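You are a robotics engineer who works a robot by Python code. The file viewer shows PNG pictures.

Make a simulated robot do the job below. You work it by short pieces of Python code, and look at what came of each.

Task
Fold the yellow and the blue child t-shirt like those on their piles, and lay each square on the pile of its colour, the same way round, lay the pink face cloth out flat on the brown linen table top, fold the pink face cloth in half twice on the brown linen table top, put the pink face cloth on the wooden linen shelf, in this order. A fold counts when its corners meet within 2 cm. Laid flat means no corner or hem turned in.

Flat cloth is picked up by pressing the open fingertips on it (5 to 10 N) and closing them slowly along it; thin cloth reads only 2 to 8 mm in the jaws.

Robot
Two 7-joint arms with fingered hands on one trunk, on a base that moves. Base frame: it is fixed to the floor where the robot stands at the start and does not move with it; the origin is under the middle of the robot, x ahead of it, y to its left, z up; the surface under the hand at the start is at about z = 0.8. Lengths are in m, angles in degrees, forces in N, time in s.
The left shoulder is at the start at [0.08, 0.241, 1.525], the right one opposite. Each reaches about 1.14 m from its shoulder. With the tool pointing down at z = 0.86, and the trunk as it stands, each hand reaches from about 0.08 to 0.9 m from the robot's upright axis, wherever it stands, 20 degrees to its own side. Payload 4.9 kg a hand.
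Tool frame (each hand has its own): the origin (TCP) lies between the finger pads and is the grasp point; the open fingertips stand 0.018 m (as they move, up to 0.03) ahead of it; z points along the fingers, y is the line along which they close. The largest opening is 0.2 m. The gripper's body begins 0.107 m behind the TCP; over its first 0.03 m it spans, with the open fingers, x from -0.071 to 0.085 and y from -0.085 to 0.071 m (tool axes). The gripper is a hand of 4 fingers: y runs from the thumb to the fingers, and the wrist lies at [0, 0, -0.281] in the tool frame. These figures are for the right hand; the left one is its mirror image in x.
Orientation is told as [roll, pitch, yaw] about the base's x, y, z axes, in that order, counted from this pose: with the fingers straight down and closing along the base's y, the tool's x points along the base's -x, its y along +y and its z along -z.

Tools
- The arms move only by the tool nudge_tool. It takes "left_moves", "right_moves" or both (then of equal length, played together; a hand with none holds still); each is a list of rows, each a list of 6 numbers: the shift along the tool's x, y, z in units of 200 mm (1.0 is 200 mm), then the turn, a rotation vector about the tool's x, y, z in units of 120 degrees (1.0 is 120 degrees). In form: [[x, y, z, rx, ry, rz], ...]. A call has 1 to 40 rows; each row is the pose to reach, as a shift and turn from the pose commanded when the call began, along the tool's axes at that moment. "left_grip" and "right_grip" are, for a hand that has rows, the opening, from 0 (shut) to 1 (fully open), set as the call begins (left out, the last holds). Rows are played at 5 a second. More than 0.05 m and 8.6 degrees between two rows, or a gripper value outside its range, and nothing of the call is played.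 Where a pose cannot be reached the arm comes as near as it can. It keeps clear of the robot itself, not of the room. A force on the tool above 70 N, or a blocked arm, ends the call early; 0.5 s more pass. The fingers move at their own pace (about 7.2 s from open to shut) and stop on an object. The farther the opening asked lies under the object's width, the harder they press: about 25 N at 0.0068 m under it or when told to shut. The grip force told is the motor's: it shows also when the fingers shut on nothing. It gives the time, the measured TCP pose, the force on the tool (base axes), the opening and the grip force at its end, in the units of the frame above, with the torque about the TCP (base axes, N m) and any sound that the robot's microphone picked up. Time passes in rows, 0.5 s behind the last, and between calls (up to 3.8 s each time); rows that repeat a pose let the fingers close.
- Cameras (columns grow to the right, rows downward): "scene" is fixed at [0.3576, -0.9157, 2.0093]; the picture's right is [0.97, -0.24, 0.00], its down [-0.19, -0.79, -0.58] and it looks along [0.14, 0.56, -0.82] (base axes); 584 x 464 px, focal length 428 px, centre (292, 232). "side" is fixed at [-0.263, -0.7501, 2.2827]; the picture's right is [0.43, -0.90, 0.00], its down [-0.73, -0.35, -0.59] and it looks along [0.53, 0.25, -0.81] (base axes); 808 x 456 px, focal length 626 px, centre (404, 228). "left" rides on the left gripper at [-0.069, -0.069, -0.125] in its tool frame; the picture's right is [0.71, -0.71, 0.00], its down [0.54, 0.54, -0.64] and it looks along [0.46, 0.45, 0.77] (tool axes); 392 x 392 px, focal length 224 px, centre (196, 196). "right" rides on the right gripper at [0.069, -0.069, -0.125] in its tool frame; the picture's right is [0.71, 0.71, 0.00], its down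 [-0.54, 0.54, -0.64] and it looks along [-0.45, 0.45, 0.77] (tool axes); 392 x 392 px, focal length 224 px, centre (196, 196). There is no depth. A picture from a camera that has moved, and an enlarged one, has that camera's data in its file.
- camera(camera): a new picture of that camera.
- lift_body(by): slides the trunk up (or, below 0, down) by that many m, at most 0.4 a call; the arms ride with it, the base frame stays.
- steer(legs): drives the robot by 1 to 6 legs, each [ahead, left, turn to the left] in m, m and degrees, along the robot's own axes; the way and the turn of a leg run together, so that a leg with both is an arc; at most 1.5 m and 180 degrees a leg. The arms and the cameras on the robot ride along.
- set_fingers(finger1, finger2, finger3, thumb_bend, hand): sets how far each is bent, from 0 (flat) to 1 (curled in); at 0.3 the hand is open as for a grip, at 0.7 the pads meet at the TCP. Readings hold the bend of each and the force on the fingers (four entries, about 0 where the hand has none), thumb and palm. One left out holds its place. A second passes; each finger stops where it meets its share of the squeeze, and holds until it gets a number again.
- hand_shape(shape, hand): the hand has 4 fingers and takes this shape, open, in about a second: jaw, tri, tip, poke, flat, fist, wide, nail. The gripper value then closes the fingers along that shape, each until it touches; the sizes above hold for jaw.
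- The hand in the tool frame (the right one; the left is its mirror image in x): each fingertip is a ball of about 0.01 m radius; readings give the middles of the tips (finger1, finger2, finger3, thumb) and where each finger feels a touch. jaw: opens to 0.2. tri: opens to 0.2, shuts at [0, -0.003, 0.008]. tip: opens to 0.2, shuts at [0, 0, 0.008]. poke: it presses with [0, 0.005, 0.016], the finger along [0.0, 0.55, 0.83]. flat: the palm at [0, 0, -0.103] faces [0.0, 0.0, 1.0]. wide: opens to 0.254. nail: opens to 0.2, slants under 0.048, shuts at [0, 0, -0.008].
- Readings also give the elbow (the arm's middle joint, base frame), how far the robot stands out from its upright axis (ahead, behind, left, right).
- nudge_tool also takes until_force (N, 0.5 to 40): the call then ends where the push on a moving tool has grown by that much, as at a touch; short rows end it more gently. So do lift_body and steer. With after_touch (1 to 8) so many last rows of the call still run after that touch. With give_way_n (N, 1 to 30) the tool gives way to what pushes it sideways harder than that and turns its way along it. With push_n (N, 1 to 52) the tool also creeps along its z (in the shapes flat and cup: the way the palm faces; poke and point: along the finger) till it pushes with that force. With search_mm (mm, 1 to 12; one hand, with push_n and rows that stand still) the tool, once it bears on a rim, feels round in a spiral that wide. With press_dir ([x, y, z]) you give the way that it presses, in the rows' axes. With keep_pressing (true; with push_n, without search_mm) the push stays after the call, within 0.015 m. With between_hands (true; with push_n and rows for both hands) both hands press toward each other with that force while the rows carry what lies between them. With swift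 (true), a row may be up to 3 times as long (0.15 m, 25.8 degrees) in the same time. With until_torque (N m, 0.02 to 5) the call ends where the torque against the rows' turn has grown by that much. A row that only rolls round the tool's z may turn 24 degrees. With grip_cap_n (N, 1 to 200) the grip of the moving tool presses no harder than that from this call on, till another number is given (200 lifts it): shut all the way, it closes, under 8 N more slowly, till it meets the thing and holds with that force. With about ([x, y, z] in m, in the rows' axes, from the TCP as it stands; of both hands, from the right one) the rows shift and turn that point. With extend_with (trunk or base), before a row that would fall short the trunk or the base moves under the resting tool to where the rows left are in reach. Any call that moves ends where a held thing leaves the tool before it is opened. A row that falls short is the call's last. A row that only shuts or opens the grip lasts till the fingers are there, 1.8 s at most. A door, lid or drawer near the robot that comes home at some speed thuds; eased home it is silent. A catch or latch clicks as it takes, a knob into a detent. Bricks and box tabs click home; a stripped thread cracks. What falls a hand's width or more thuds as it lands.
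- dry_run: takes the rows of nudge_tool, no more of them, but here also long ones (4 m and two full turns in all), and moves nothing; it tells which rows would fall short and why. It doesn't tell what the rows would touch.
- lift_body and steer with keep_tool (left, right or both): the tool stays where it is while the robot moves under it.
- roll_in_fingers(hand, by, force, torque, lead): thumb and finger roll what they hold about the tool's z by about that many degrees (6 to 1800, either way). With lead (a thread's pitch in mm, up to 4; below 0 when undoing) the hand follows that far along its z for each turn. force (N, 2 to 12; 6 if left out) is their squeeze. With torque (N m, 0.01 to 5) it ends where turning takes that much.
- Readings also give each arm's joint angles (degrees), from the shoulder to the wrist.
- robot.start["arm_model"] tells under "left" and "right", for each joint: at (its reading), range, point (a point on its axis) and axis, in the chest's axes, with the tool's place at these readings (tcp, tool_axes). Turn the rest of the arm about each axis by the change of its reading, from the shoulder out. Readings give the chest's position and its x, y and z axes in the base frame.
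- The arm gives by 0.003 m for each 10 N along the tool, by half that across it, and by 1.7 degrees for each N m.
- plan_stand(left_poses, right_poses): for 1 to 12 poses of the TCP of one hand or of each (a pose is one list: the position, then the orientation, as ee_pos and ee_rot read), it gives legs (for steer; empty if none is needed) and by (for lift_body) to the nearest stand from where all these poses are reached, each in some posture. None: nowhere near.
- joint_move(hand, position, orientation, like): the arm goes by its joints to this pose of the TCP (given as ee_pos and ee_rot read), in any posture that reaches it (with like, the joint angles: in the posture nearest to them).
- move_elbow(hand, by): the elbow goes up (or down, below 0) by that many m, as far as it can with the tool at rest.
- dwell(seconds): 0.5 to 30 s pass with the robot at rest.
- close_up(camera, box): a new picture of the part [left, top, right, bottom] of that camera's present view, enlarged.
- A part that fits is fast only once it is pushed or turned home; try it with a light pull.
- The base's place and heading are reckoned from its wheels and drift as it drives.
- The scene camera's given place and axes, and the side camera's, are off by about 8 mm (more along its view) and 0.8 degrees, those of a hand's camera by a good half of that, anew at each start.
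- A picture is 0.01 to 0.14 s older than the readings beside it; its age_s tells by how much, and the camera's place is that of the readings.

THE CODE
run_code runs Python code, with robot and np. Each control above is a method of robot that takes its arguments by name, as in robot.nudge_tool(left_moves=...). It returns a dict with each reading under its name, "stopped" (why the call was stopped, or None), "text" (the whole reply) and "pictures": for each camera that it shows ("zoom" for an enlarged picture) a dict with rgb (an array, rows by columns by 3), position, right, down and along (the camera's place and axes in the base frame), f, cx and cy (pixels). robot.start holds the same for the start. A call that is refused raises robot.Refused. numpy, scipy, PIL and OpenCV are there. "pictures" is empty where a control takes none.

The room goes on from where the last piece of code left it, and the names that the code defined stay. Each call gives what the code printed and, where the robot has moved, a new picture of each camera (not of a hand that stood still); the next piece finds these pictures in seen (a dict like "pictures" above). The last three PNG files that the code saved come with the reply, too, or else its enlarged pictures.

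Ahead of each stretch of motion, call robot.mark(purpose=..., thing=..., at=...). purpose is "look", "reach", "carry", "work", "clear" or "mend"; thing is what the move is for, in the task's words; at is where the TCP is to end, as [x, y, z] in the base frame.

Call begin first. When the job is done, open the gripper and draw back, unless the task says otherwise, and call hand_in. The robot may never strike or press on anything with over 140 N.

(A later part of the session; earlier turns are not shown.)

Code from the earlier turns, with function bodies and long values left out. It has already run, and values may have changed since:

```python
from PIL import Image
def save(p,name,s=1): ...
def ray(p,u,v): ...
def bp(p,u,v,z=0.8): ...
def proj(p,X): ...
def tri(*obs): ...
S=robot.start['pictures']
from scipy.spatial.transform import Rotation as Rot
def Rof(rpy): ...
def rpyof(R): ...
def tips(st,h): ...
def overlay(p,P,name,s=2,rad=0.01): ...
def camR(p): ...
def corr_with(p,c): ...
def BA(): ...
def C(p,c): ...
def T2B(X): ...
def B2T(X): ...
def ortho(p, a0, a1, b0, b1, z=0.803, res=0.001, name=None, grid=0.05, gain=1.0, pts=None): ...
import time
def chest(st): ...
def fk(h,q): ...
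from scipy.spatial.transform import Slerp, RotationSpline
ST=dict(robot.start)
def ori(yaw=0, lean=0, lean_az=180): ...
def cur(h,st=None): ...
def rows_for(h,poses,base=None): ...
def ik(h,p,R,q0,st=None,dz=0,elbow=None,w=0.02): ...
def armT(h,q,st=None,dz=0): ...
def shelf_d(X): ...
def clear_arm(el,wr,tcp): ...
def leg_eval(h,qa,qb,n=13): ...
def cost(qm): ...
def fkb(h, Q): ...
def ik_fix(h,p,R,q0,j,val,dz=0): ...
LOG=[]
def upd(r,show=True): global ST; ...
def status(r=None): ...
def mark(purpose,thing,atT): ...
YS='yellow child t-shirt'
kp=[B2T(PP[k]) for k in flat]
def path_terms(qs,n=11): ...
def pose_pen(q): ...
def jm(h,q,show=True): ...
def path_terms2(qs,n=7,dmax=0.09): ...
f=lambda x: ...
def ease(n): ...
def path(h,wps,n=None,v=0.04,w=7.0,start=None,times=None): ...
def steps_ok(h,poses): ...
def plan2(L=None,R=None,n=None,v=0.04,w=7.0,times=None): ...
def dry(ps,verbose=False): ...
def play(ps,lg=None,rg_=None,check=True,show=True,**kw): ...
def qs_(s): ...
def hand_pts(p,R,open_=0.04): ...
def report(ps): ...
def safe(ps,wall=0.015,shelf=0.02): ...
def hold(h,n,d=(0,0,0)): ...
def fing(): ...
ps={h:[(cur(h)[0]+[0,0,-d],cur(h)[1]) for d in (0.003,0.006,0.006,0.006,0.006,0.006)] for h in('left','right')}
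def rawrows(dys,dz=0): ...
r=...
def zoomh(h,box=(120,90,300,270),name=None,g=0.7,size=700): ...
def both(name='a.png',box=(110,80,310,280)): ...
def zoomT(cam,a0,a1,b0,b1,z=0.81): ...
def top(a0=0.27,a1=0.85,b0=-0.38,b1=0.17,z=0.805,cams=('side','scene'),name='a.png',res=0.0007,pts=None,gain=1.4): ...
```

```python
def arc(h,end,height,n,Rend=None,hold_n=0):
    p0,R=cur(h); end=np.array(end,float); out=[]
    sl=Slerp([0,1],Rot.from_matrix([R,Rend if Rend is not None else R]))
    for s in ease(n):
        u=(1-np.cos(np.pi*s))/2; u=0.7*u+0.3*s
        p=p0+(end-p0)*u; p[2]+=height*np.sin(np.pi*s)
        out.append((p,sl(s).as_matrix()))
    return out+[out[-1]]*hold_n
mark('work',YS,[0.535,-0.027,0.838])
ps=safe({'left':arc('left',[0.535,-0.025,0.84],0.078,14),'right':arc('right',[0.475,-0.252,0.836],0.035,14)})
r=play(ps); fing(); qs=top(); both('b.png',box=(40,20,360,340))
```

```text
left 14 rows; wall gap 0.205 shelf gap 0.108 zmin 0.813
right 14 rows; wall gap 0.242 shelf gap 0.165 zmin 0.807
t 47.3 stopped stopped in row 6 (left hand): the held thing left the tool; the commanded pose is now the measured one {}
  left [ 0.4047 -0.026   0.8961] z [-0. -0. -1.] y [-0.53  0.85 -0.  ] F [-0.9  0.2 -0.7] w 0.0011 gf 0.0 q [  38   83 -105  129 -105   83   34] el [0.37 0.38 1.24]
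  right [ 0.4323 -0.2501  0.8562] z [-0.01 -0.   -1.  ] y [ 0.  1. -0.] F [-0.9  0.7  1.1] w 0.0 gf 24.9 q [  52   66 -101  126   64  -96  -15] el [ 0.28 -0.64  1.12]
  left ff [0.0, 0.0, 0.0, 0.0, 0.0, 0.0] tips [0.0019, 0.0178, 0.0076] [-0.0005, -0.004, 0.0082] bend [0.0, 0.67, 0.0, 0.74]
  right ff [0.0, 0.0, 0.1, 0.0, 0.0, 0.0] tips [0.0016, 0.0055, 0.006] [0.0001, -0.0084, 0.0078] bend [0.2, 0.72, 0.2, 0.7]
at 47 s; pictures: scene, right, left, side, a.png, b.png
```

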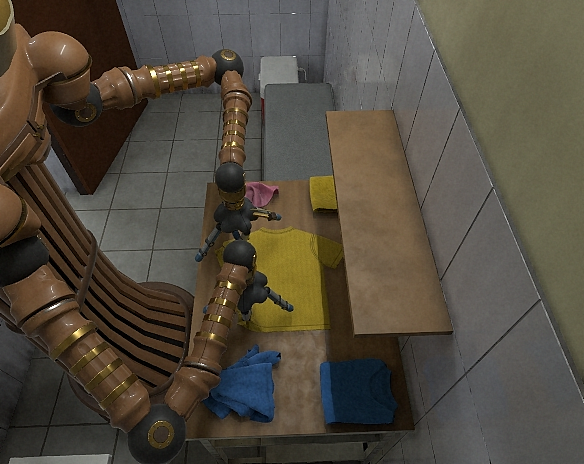

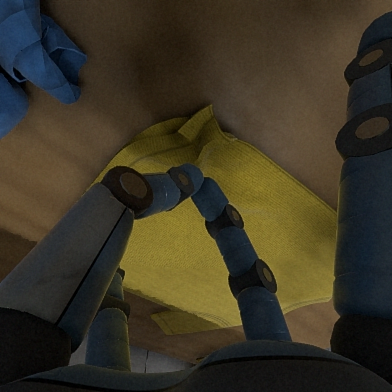

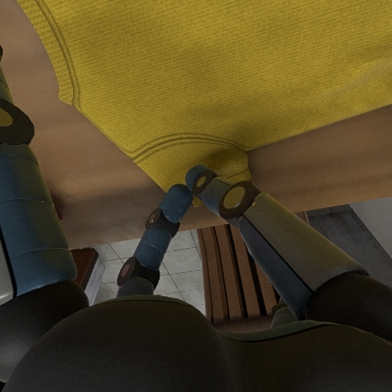

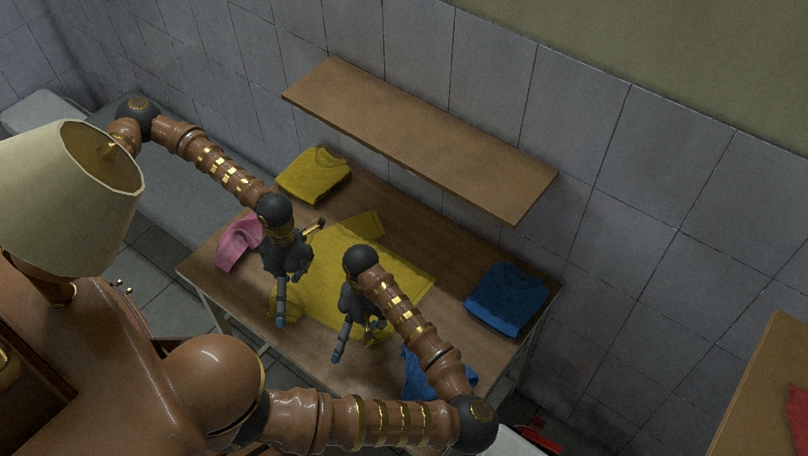

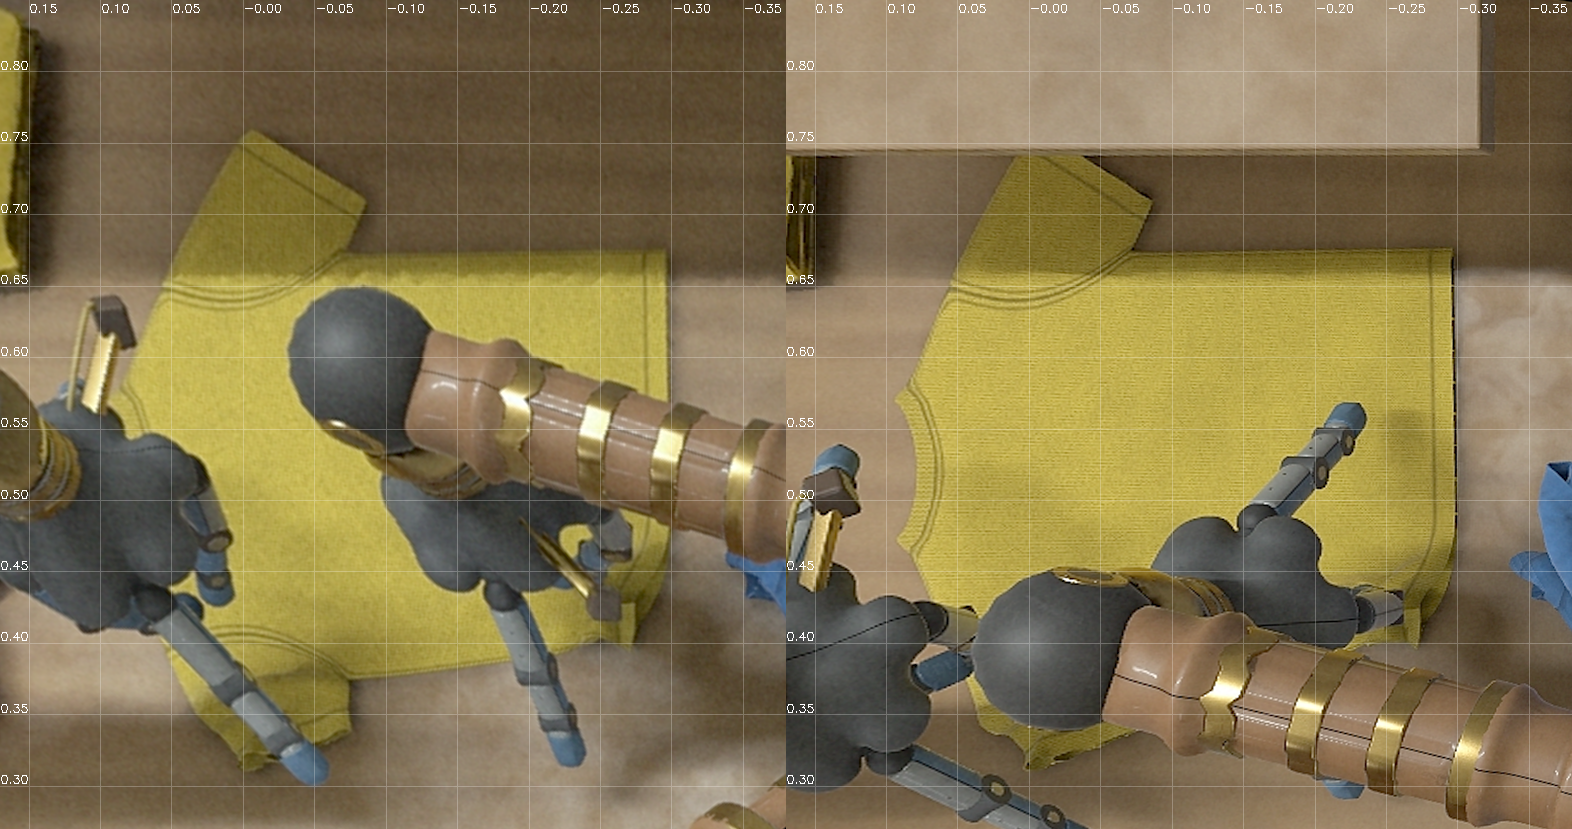

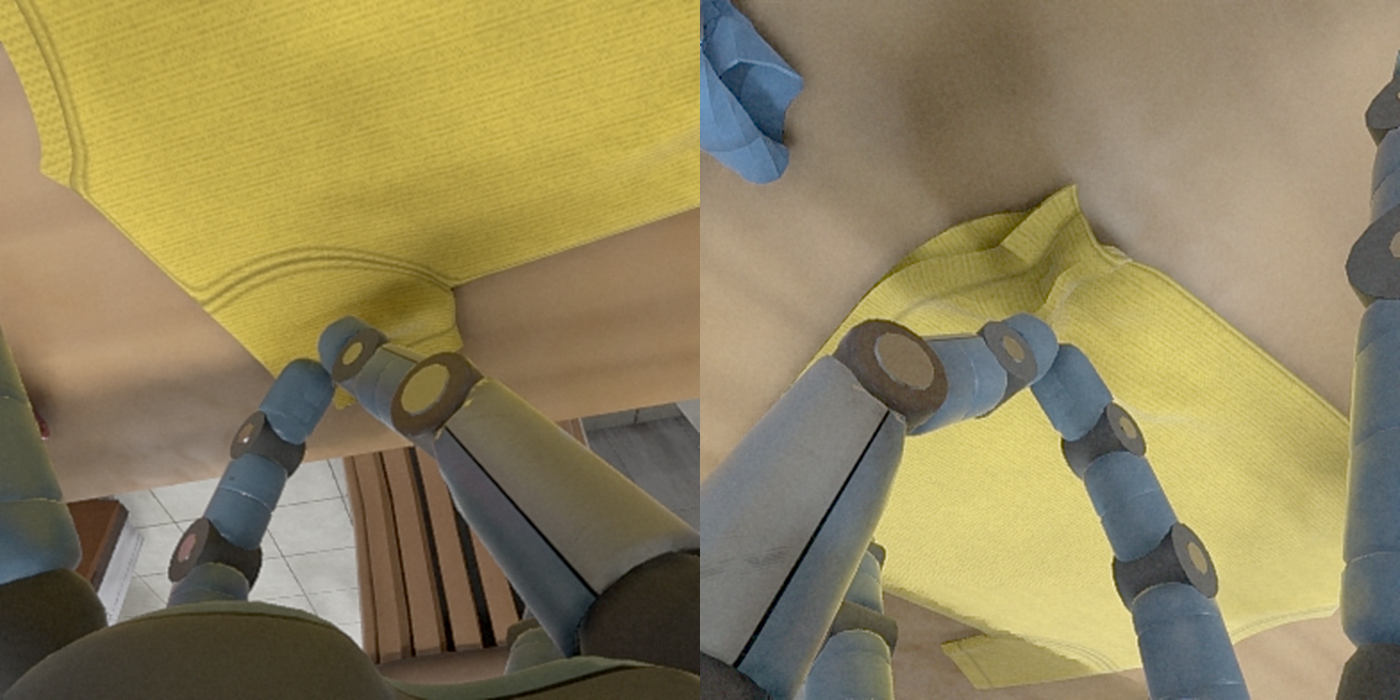

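```python
a_=zoomh('right',(140,80,250,190),g=0.5)[0]
q=zoomT('side',0.29,0.45,-0.11,0.08); im=np.clip(255*(q['rgb']/255.)**0.6,0,255).astype(np.uint8)
Image.fromarray(a_).save('a.png'); Image.fromarray(im).resize((1212,684),Image.LANCZOS).save('b.png')
for l in LOG[-3:]: print({k:v for k,v in l.items() if 'finger' in k or 'width' in k or 'touch' in k})
print(r['text'])
```

```text
{'left_gripper_width': 0.0398, 'left_finger_force': 0.1, 'left_finger forces': [0.0, 0.0, 0.0, 0.1, 0.1, 0.0], 'left_fingertips': [[-0.1464, 0.0006, -0.0134], [0.0003, 0.0293, 0.0082], [0.1462, -0.0003, -0.013], [0.0005, -0.0289, 0.0084]], 'right_gripper_width': 0.041, 'right_finger_force': 0.0, 'right_finger forces': [0.0, 0.0, 0.1, 0.0, 0.0, 0.0], 'right_fingertips': [[0.1445, -0.0004, -0.0117], [0.0002, 0.0304, 0.0079], [-0.1449, -0.0001, -0.0121], [-0.0001, -0.029, 0.0078]]}
{'left_gripper_width': 0.0094, 'left_finger_force': 25.4, 'left_finger forces': [0.0, 0.1, 0.0, 0.0, 0.0, 0.1], 'left_fingertips': [[-0.1464, 0.0006, -0.0134], [0.0007, 0.0248, 0.0074], [0.1462, -0.0003, -0.013], [0.0008, -0.0016, 0.0078]], 'right_gripper_width': 0.0002, 'right_finger_force': 24.8, 'right_finger forces': [0.0, 0.1, 0.0, 0.1, 0.0, 0.0], 'right_fingertips': [[0.14, 0.0005, -0.0073], [0.0003, 0.0103, 0.0087], [-0.1395, 0.0002, -0.0071], [0.0006, -0.0097, 0.009]]}
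{'left_gripper_width': 0.0011, 'left_finger_force': 0.0, 'left_finger forces': [0.0, 0.0, 0.0, 0.0, 0.0, 0.0], 'left_fingertips': [[-0.1445, -0.0006, -0.012], [0.0019, 0.0178, 0.0076], [0.1447, 0.0003, -0.012], [-0.0005, -0.004, 0.0082]], 'right_gripper_width': 0.0, 'right_finger_force': 24.9, 'right_finger forces': [0.0, 0.0, 0.1, 0.0, 0.0, 0.0], 'right_fingertips': [[0.1231, 0.0006, 0.004], [0.0016, 0.0055, 0.006], [-0.1229, 0.0003, 0.0046], [0.0001, -0.0084, 0.0078]]}
t: 47.3
left_ee_pos: [0.3906, -0.1089, 0.8961]
left_ee_rot: [-0.1, 0.1, 19.9]
left_wrist_force: [-0.8, 0.4, -0.7]
left_moment: [-0.17, -0.12, -0.02]
left_gripper_width: 0.0011
left_finger_force: 0.0
left_shape: tip
left_bend: [0.0, 0.67, 0.0, 0.74]
left_finger forces: [0.0, 0.0, 0.0, 0.0, 0.0, 0.0]
left_fingertips: [[-0.1445, -0.0006, -0.012], [0.0019, 0.0178, 0.0076], [0.1447, 0.0003, -0.012], [-0.0005, -0.004, 0.0082]]
left_joint angles: [38.5, 83.1, -104.9, 128.6, -105.0, 82.6, 33.7]
left_elbow: [0.444, 0.299, 1.241]
right_ee_pos: [0.3714, -0.3339, 0.8562]
right_ee_rot: [-0.2, 0.4, -12.1]
right_wrist_force: [-0.7, 0.9, 1.1]
right_moment: [-0.25, 0.06, -0.04]
right_gripper_width: 0.0
right_finger_force: 24.9
right_shape: tip
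right_bend: [0.2, 0.72, 0.2, 0.7]
right_finger forces: [0.0, 0.0, 0.1, 0.0, 0.0, 0.0]
right_fingertips: [[0.1231, 0.0006, 0.004], [0.0016, 0.0055, 0.006], [-0.1229, 0.0003, 0.0046], [0.0001, -0.0084, 0.0078]]
right_joint angles: [52.2, 65.8, -100.7, 125.7, 64.4, -96.0, -15.3]
right_elbow: [0.145, -0.681, 1.115]
left joints allow a turn about the tool's z of: [210.0, -150.0]
right joints allow a turn about the tool's z of: [200.0, -170.0]
trunk travel left (down, up): [-0.323, 0.517]
robot x, y, heading: [-0.097, -0.085, -11.8]
stands out: [0.65, 0.3, 0.56, 0.62]
chest position: [-0.0913, -0.0841, 1.3051]
chest axes: [[0.9786, -0.2059, -0.0046], [0.2059, 0.9786, 0.0001], [0.0045, -0.001, 1.0]]
stopped in row 6 (left hand): the held thing left the tool; the commanded pose is now the measured one
at 47 s; pictures: a.png, b.png
```

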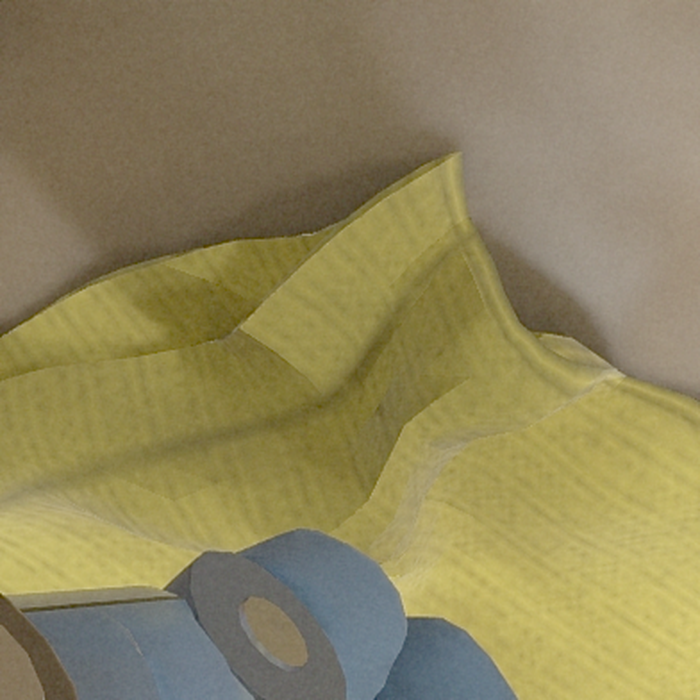

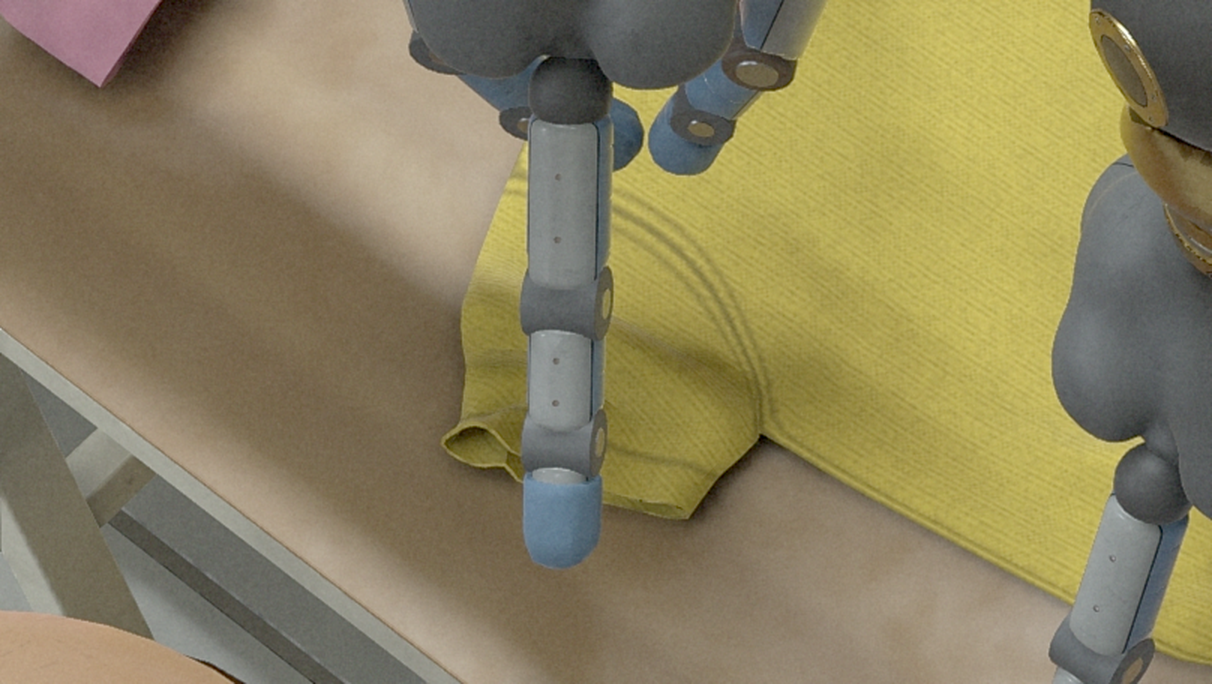

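```python
mark('mend',YS,[0.345,-0.025,0.82])
t0=time.time()
r=play(safe(plan2(R=[([0.425,-0.25,0.89],ori(-20))])),show=False)
r=upd(robot.hand_shape(shape='jaw',hand='right'),False); r=upd(robot.hand_shape(shape='jaw',hand='left')); print(time.time()-t0)
ql=zoomT('left',0.28,0.48,-0.1,0.1); qr=zoomT('right',0.36,0.52,-0.33,-0.17)
Image.fromarray(np.hstack([ortho(ql,0.28,0.50,-0.12,0.1,z=0.805,res=0.0003,gain=1.3),ortho(qr,0.33,0.55,-0.35,-0.13,z=0.805,res=0.0003,gain=1.8)])).save('a.png')
```

```text
right 4 rows; wall gap 0.287 shelf gap 0.202 zmin 0.845
t 50.4 stopped None {}
  left [ 0.4042 -0.0265  0.8964] z [ 0. -0. -1.] y [-0.53  0.85 -0.  ] F [-1.   0.6 -1.5] w 0.1948 gf 0.1 q [  38   83 -105  129 -105   83   34] el [0.37 0.38 1.24]
  right [ 0.4247 -0.2509  0.8899] z [ 0. -0. -1.] y [0.34 0.94 0.  ] F [-1.4  0.  -1.4] w 0.1997 gf 0.2 q [ 52  68 -98 129  67 -98   7] el [ 0.29 -0.64  1.13]
3.273914337158203
at 50 s; pictures: scene, right, left, side, a.png
```

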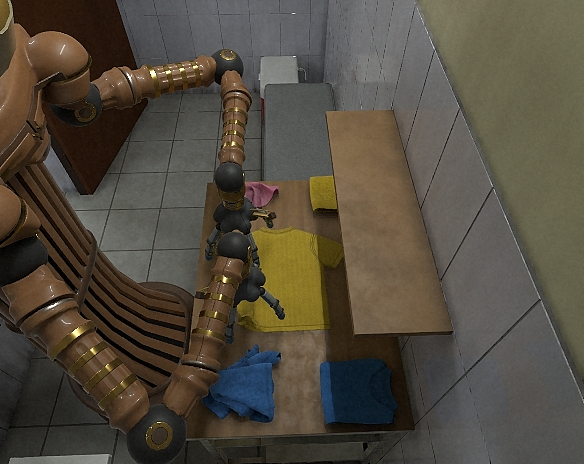

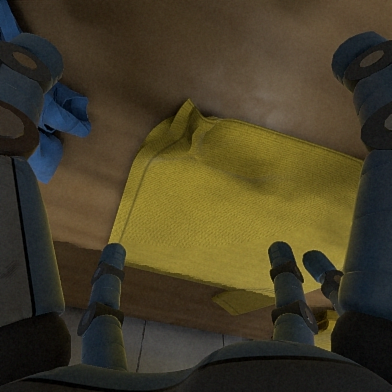

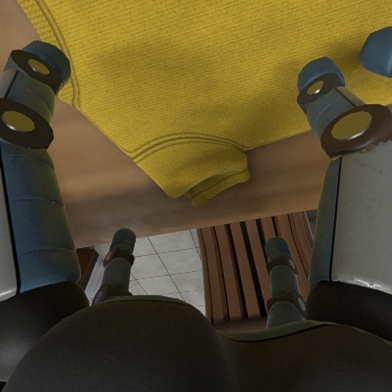

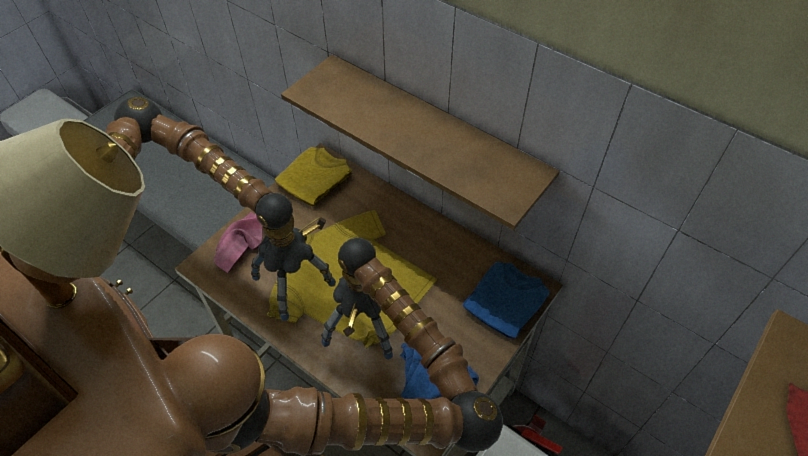

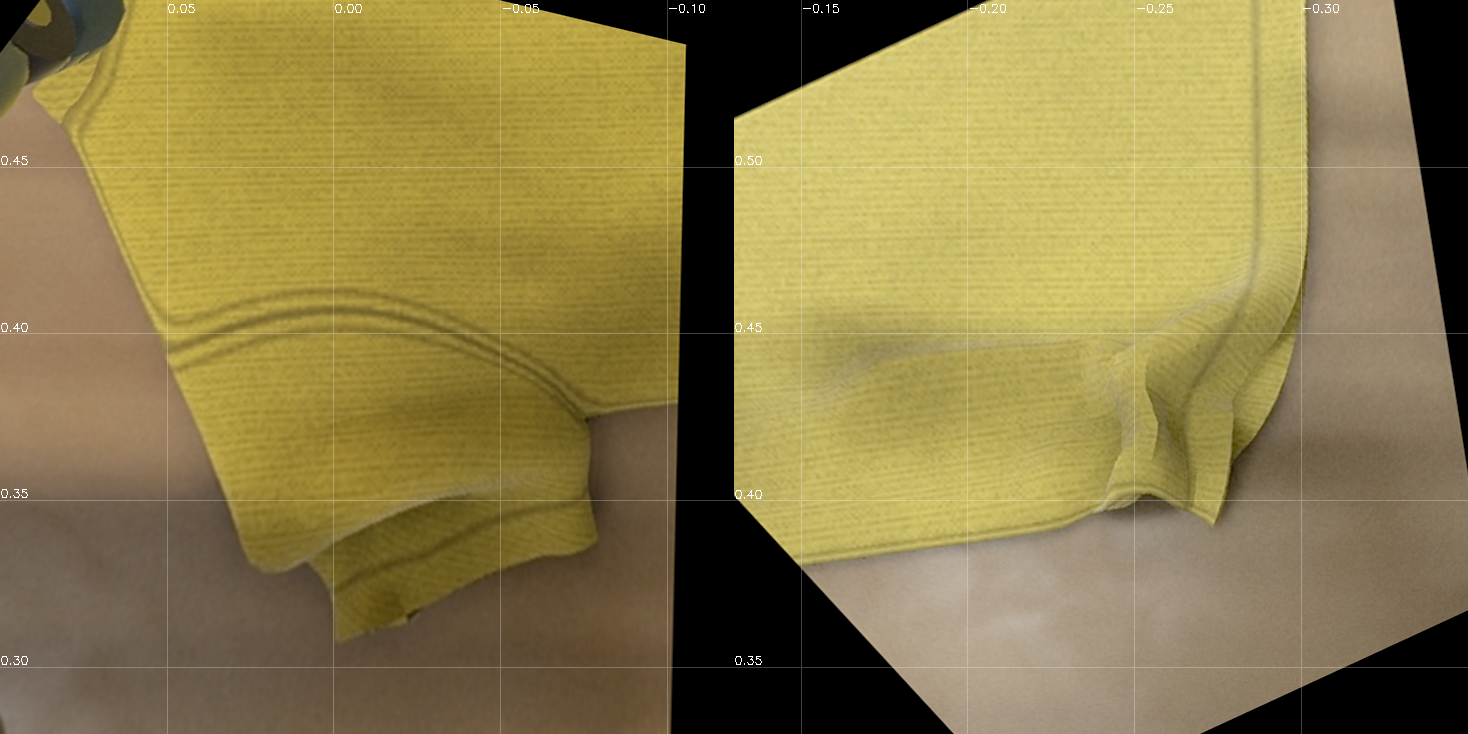

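```python
def press(hs,f=7,n=6,d=0.006):
    ps={h:[(cur(h)[0]+[0,0,-min(d,0.003*(i+1))],cur(h)[1]) for i in range(n)] for h in hs}
    return play(ps,check=False,push_n=f)
def shut(hs,f=7,n=10,cap=None,g=0.0,shift=None):
    a={}
    for h in hs:
        R=cur(h)[1]; s=np.zeros(3) if not shift or h not in shift else R.T@np.array(shift[h],float)
        a[h+'_moves']=[[float(x) for x in np.r_[s*min(1,(i+1)/max(1,n-4))/0.2,0,0,0]] for i in range(n)]; a[h+'_grip']=g
    if cap: a['grip_cap_n']=cap
    if f: a['push_n']=f
    return upd(robot.nudge_tool(**a))
def fing():
    for h in('left','right'): print(' ',h,'ff',ST[h+'_finger forces'],'tips',np.round(np.array(ST[h+'_fingertips'])*1000).astype(int).tolist())
mark('reach',YS,[0.352,-0.028,0.82])
ps=safe(plan2(L=[([0.36,-0.028,0.87],ori(32)),([0.352,-0.028,0.828],ori(32))],R=[([0.424,-0.252,0.875],ori(-40)),([0.424,-0.252,0.828],ori(-45))],n=15,times=[0.7,1]))
r=play(ps,lg=0.24,rg_=0.22); fing()
r=press(['left','right']); fing(); both('a.png')
```

```text
left 15 rows; wall gap 0.340 shelf gap 0.225 zmin 0.810
right 15 rows; wall gap 0.303 shelf gap 0.208 zmin 0.810
t 53.9 stopped None {}
  left [ 0.3517 -0.0274  0.8275] z [ 0. -0. -1.] y [-0.53  0.85 -0.  ] F [-0.7  0.3  1.4] w 0.0484 gf 0.1 q [  38   78 -114  131 -116   80   40] el [0.37 0.38 1.2 ]
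  right [ 0.4235 -0.2513  0.828 ] z [-0.01  0.   -1.  ] y [ 0.7   0.71 -0.  ] F [-1.4 -1.2  1.1] w 0.044 gf 0.0 q [  54   64 -104  125   61  -95   28] el [ 0.27 -0.64  1.1 ]
  left ff [0.0, 0.0, 0.0, 0.0, 0.0, 0.1] tips [[-34, -1, 8], [0, 33, 8], [34, 0, 8], [0, -34, 8]]
  right ff [0.0, 0.1, 0.0, 0.0, 0.1, 0.0] tips [[31, 0, 8], [0, 31, 8], [-31, 0, 8], [0, -32, 8]]
t 55.5 stopped None {}
  left [ 0.3516 -0.0278  0.8203] z [ 0. -0. -1.] y [-0.53  0.85 -0.  ] F [-0.6  0.4  7. ] w 0.0482 gf 0.0 q [  38   78 -115  131 -116   80   40] el [0.36 0.38 1.19]
  right [ 0.4231 -0.2518  0.8212] z [-0.01 -0.   -1.  ] y [ 0.7   0.71 -0.01] F [-2.2 -1.7  7.8] w 0.0443 gf 0.1 q [  54   63 -104  124   60  -94   28] el [ 0.27 -0.64  1.09]
  left ff [0.1, 0.0, 0.0, 0.0, 0.1, 0.0] tips [[-34, -1, 8], [0, 33, 8], [34, 0, 8], [0, -34, 8]]
  right ff [0.0, 0.0, 0.0, 0.0, 0.1, 0.0] tips [[31, 0, 8], [0, 32, 8], [-31, 0, 8], [0, -31, 8]]
at 56 s; pictures: scene, right, left, side, a.png
```

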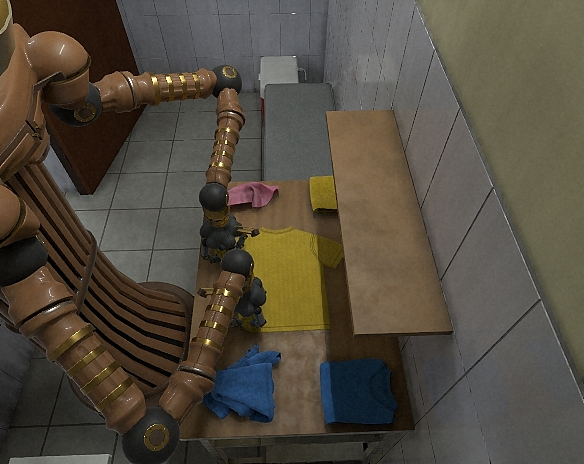

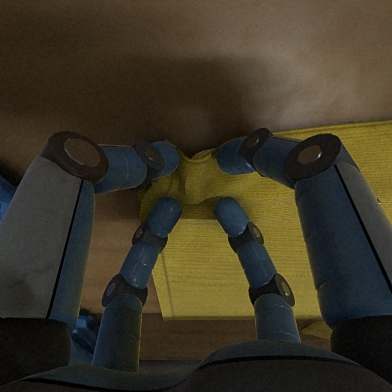

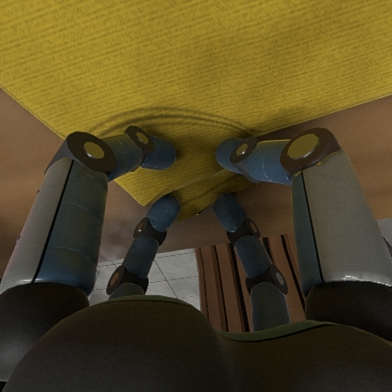

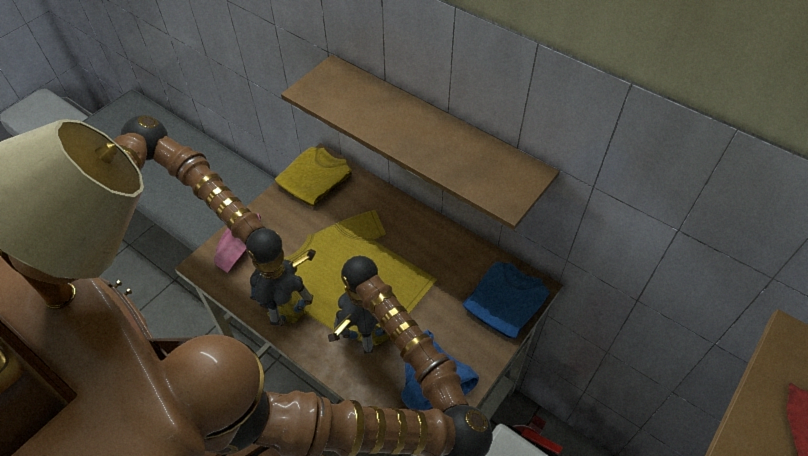

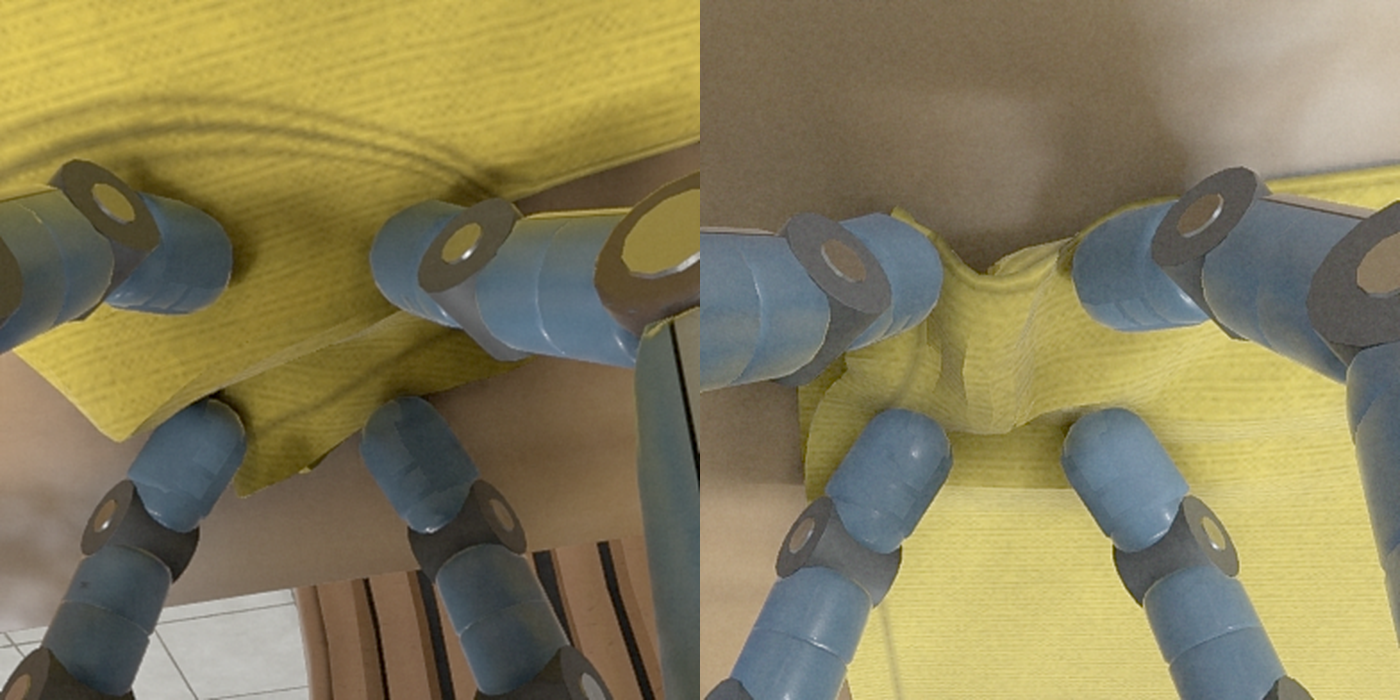

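```python
r=shut(['left','right'],f=6,n=12,cap=7); fing(); both('a.png'); qs=top(name='b.png')
```

```text
t 60.4 stopped None {}
  left [ 0.3516 -0.0279  0.8218] z [ 0. -0. -1.] y [-0.53  0.85 -0.  ] F [-1.2  0.6  6.3] w 0.012 gf 7.5 q [  38   78 -115  131 -116   80   40] el [0.37 0.38 1.19]
  right [ 0.4231 -0.2514  0.8223] z [-0.01  0.   -1.  ] y [ 0.7   0.71 -0.  ] F [-4.9 -1.9  5. ] w 0.0055 gf 7.3 q [  54   63 -104  125   60  -94   28] el [ 0.27 -0.64  1.09]
  left ff [0.0, 0.0, 0.0, 0.0, 0.0, 0.0] tips [[-11, 1, 9], [0, 18, 7], [11, 0, 9], [0, -18, 8]]
  right ff [0.0, 0.1, 0.1, 0.0, 0.1, 0.0] tips [[17, 1, 8], [2, 12, 9], [-15, 0, 9], [0, -15, 9]]
at 60 s; pictures: scene, right, left, side, a.png, b.png
```

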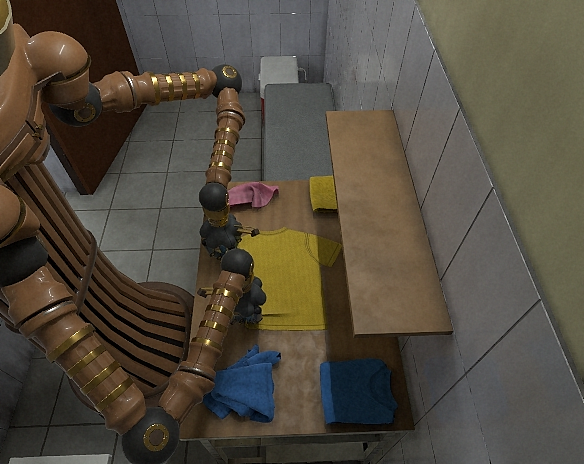

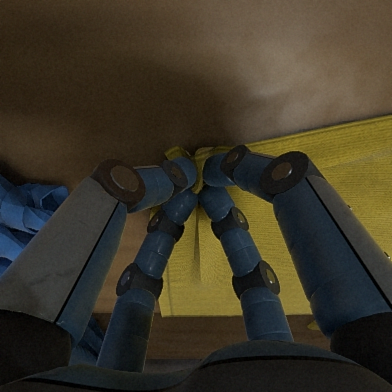

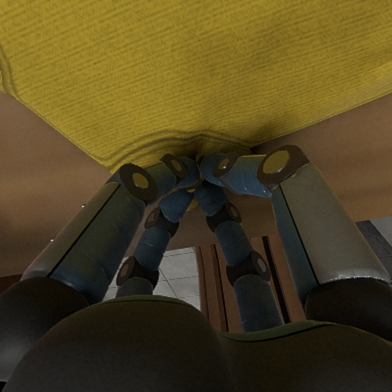

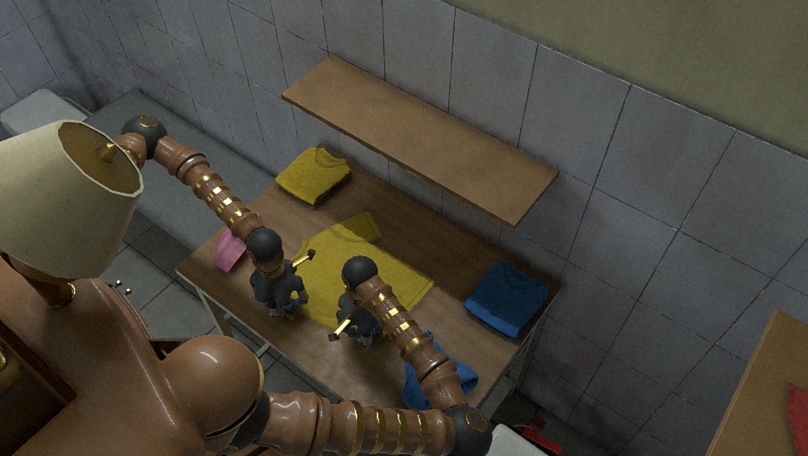

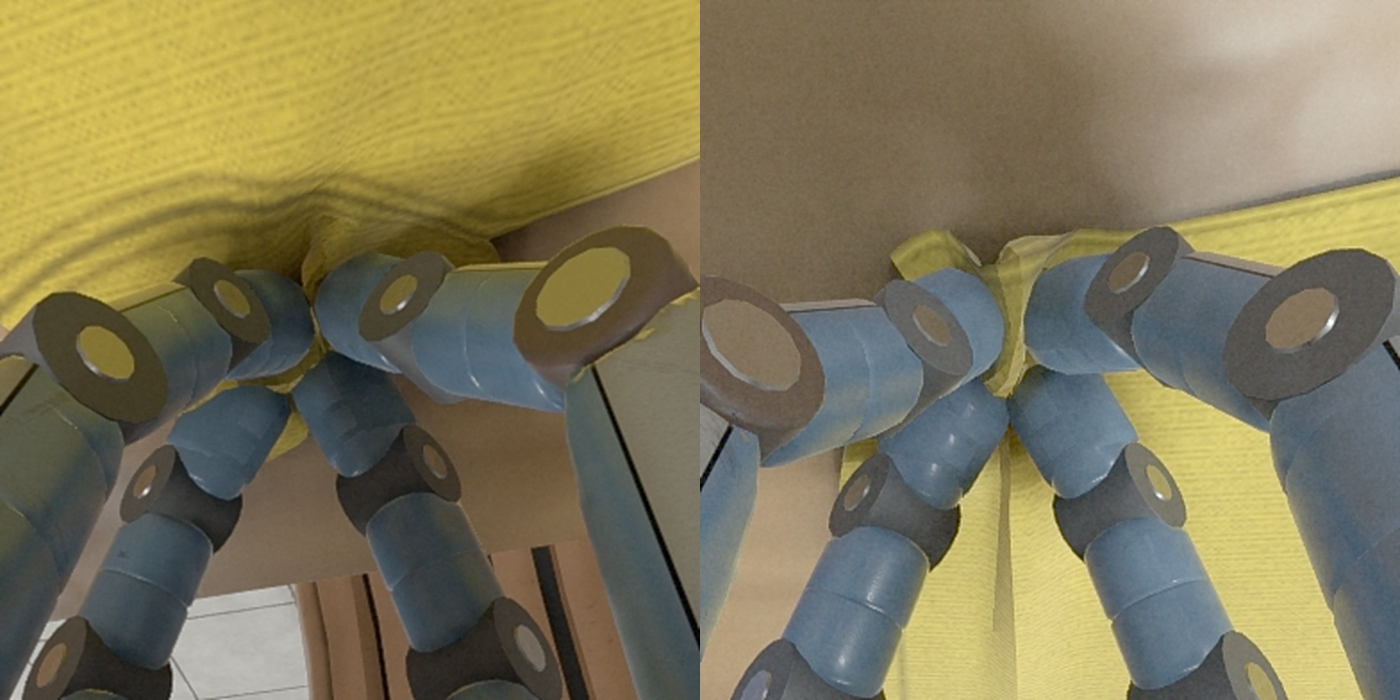

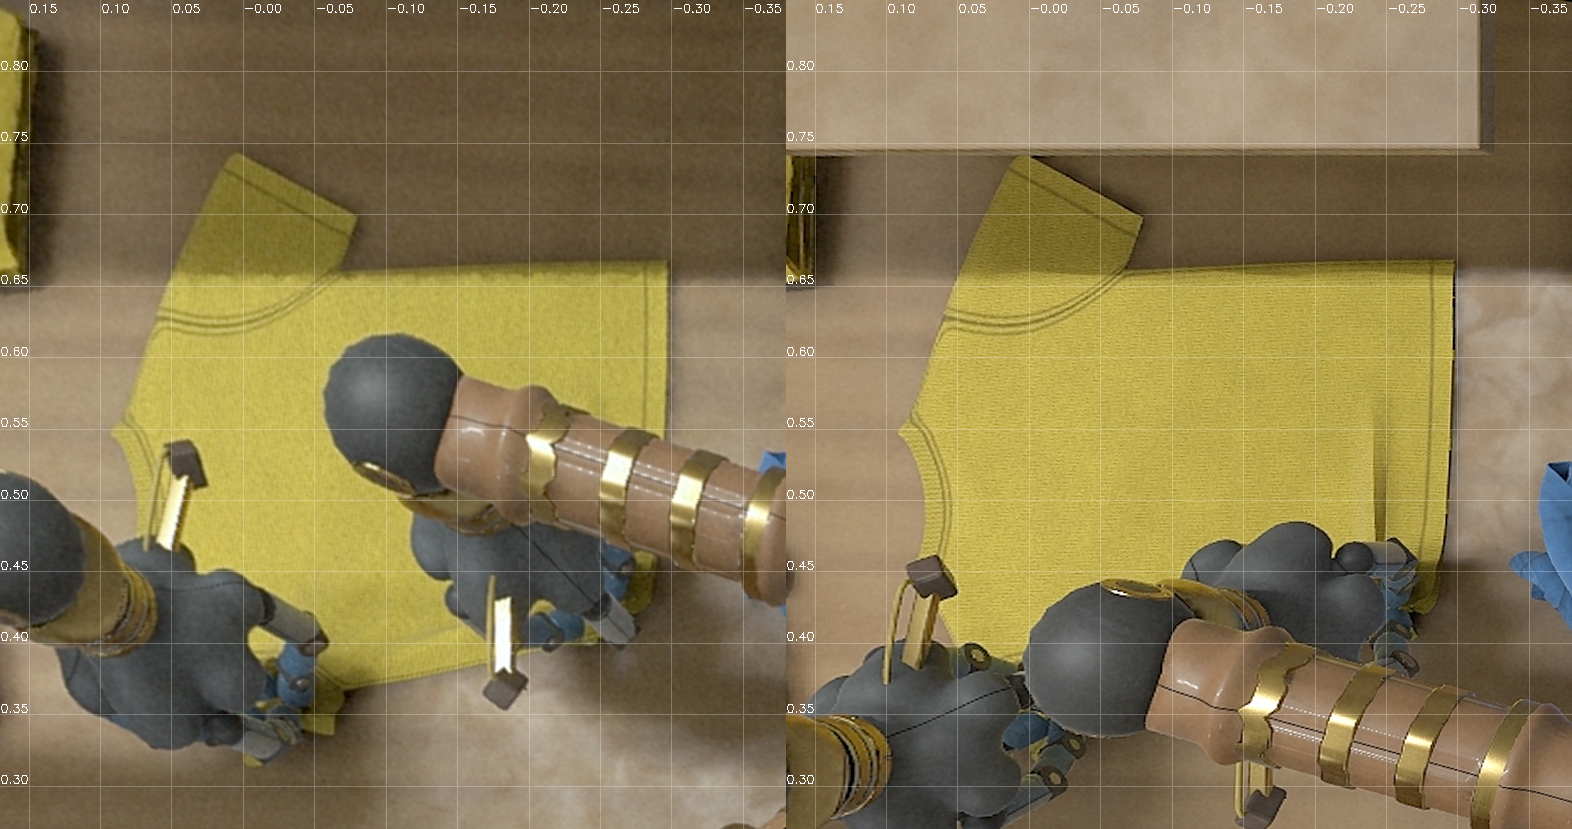

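```python
mark('work',YS,[0.492,-0.028,0.838])
full={'left':arc('left',[0.492,-0.026,0.838],0.062,14),'right':arc('right',[0.46,-0.252,0.836],0.032,14)}
r=play(safe({h:p[:7] for h,p in full.items()})); fing(); both('b.png',box=(40,20,360,340))
q=zoomT('scene',0.28,0.7,-0.33,0.12); im=np.clip(255*(q['rgb']/255.)**0.7,0,255).astype(np.uint8); Image.fromarray(im).resize((1168,928),Image.LANCZOS).save('a.png')
```

```text
left 7 rows; wall gap 0.318 shelf gap 0.211 zmin 0.812
right 7 rows; wall gap 0.321 shelf gap 0.192 zmin 0.809
t 62.2 stopped stopped in row 7 (left hand): the held thing left the tool; the commanded pose is now the measured one {}
  left [ 0.4224 -0.0271  0.89  ] z [-0. -0. -1.] y [-0.53  0.85 -0.  ] F [-1.5 -0.2  0.4] w 0.003 gf 0.0 q [  38   84 -106  126 -105   81   32] el [0.38 0.38 1.25]
  right [ 0.442  -0.2516  0.8593] z [-0.01  0.   -1.  ] y [ 0.7   0.71 -0.  ] F [-1.3  0.  -0.2] w 0.0 gf 0.1 q [ 52  65 -99 124  64 -97  28] el [ 0.28 -0.63  1.11]
  left ff [0.0, 0.0, 0.0, 0.0, 0.0, 0.0] tips [[-8, 0, 11], [1, 15, 9], [9, -1, 11], [0, -16, 8]]
  right ff [0.0, 0.1, 0.1, 0.0, 0.1, 0.0] tips [[15, 0, 8], [1, 9, 12], [-14, 0, 11], [0, -10, 9]]
at 62 s; pictures: scene, right, left, side, b.png, a.png
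```

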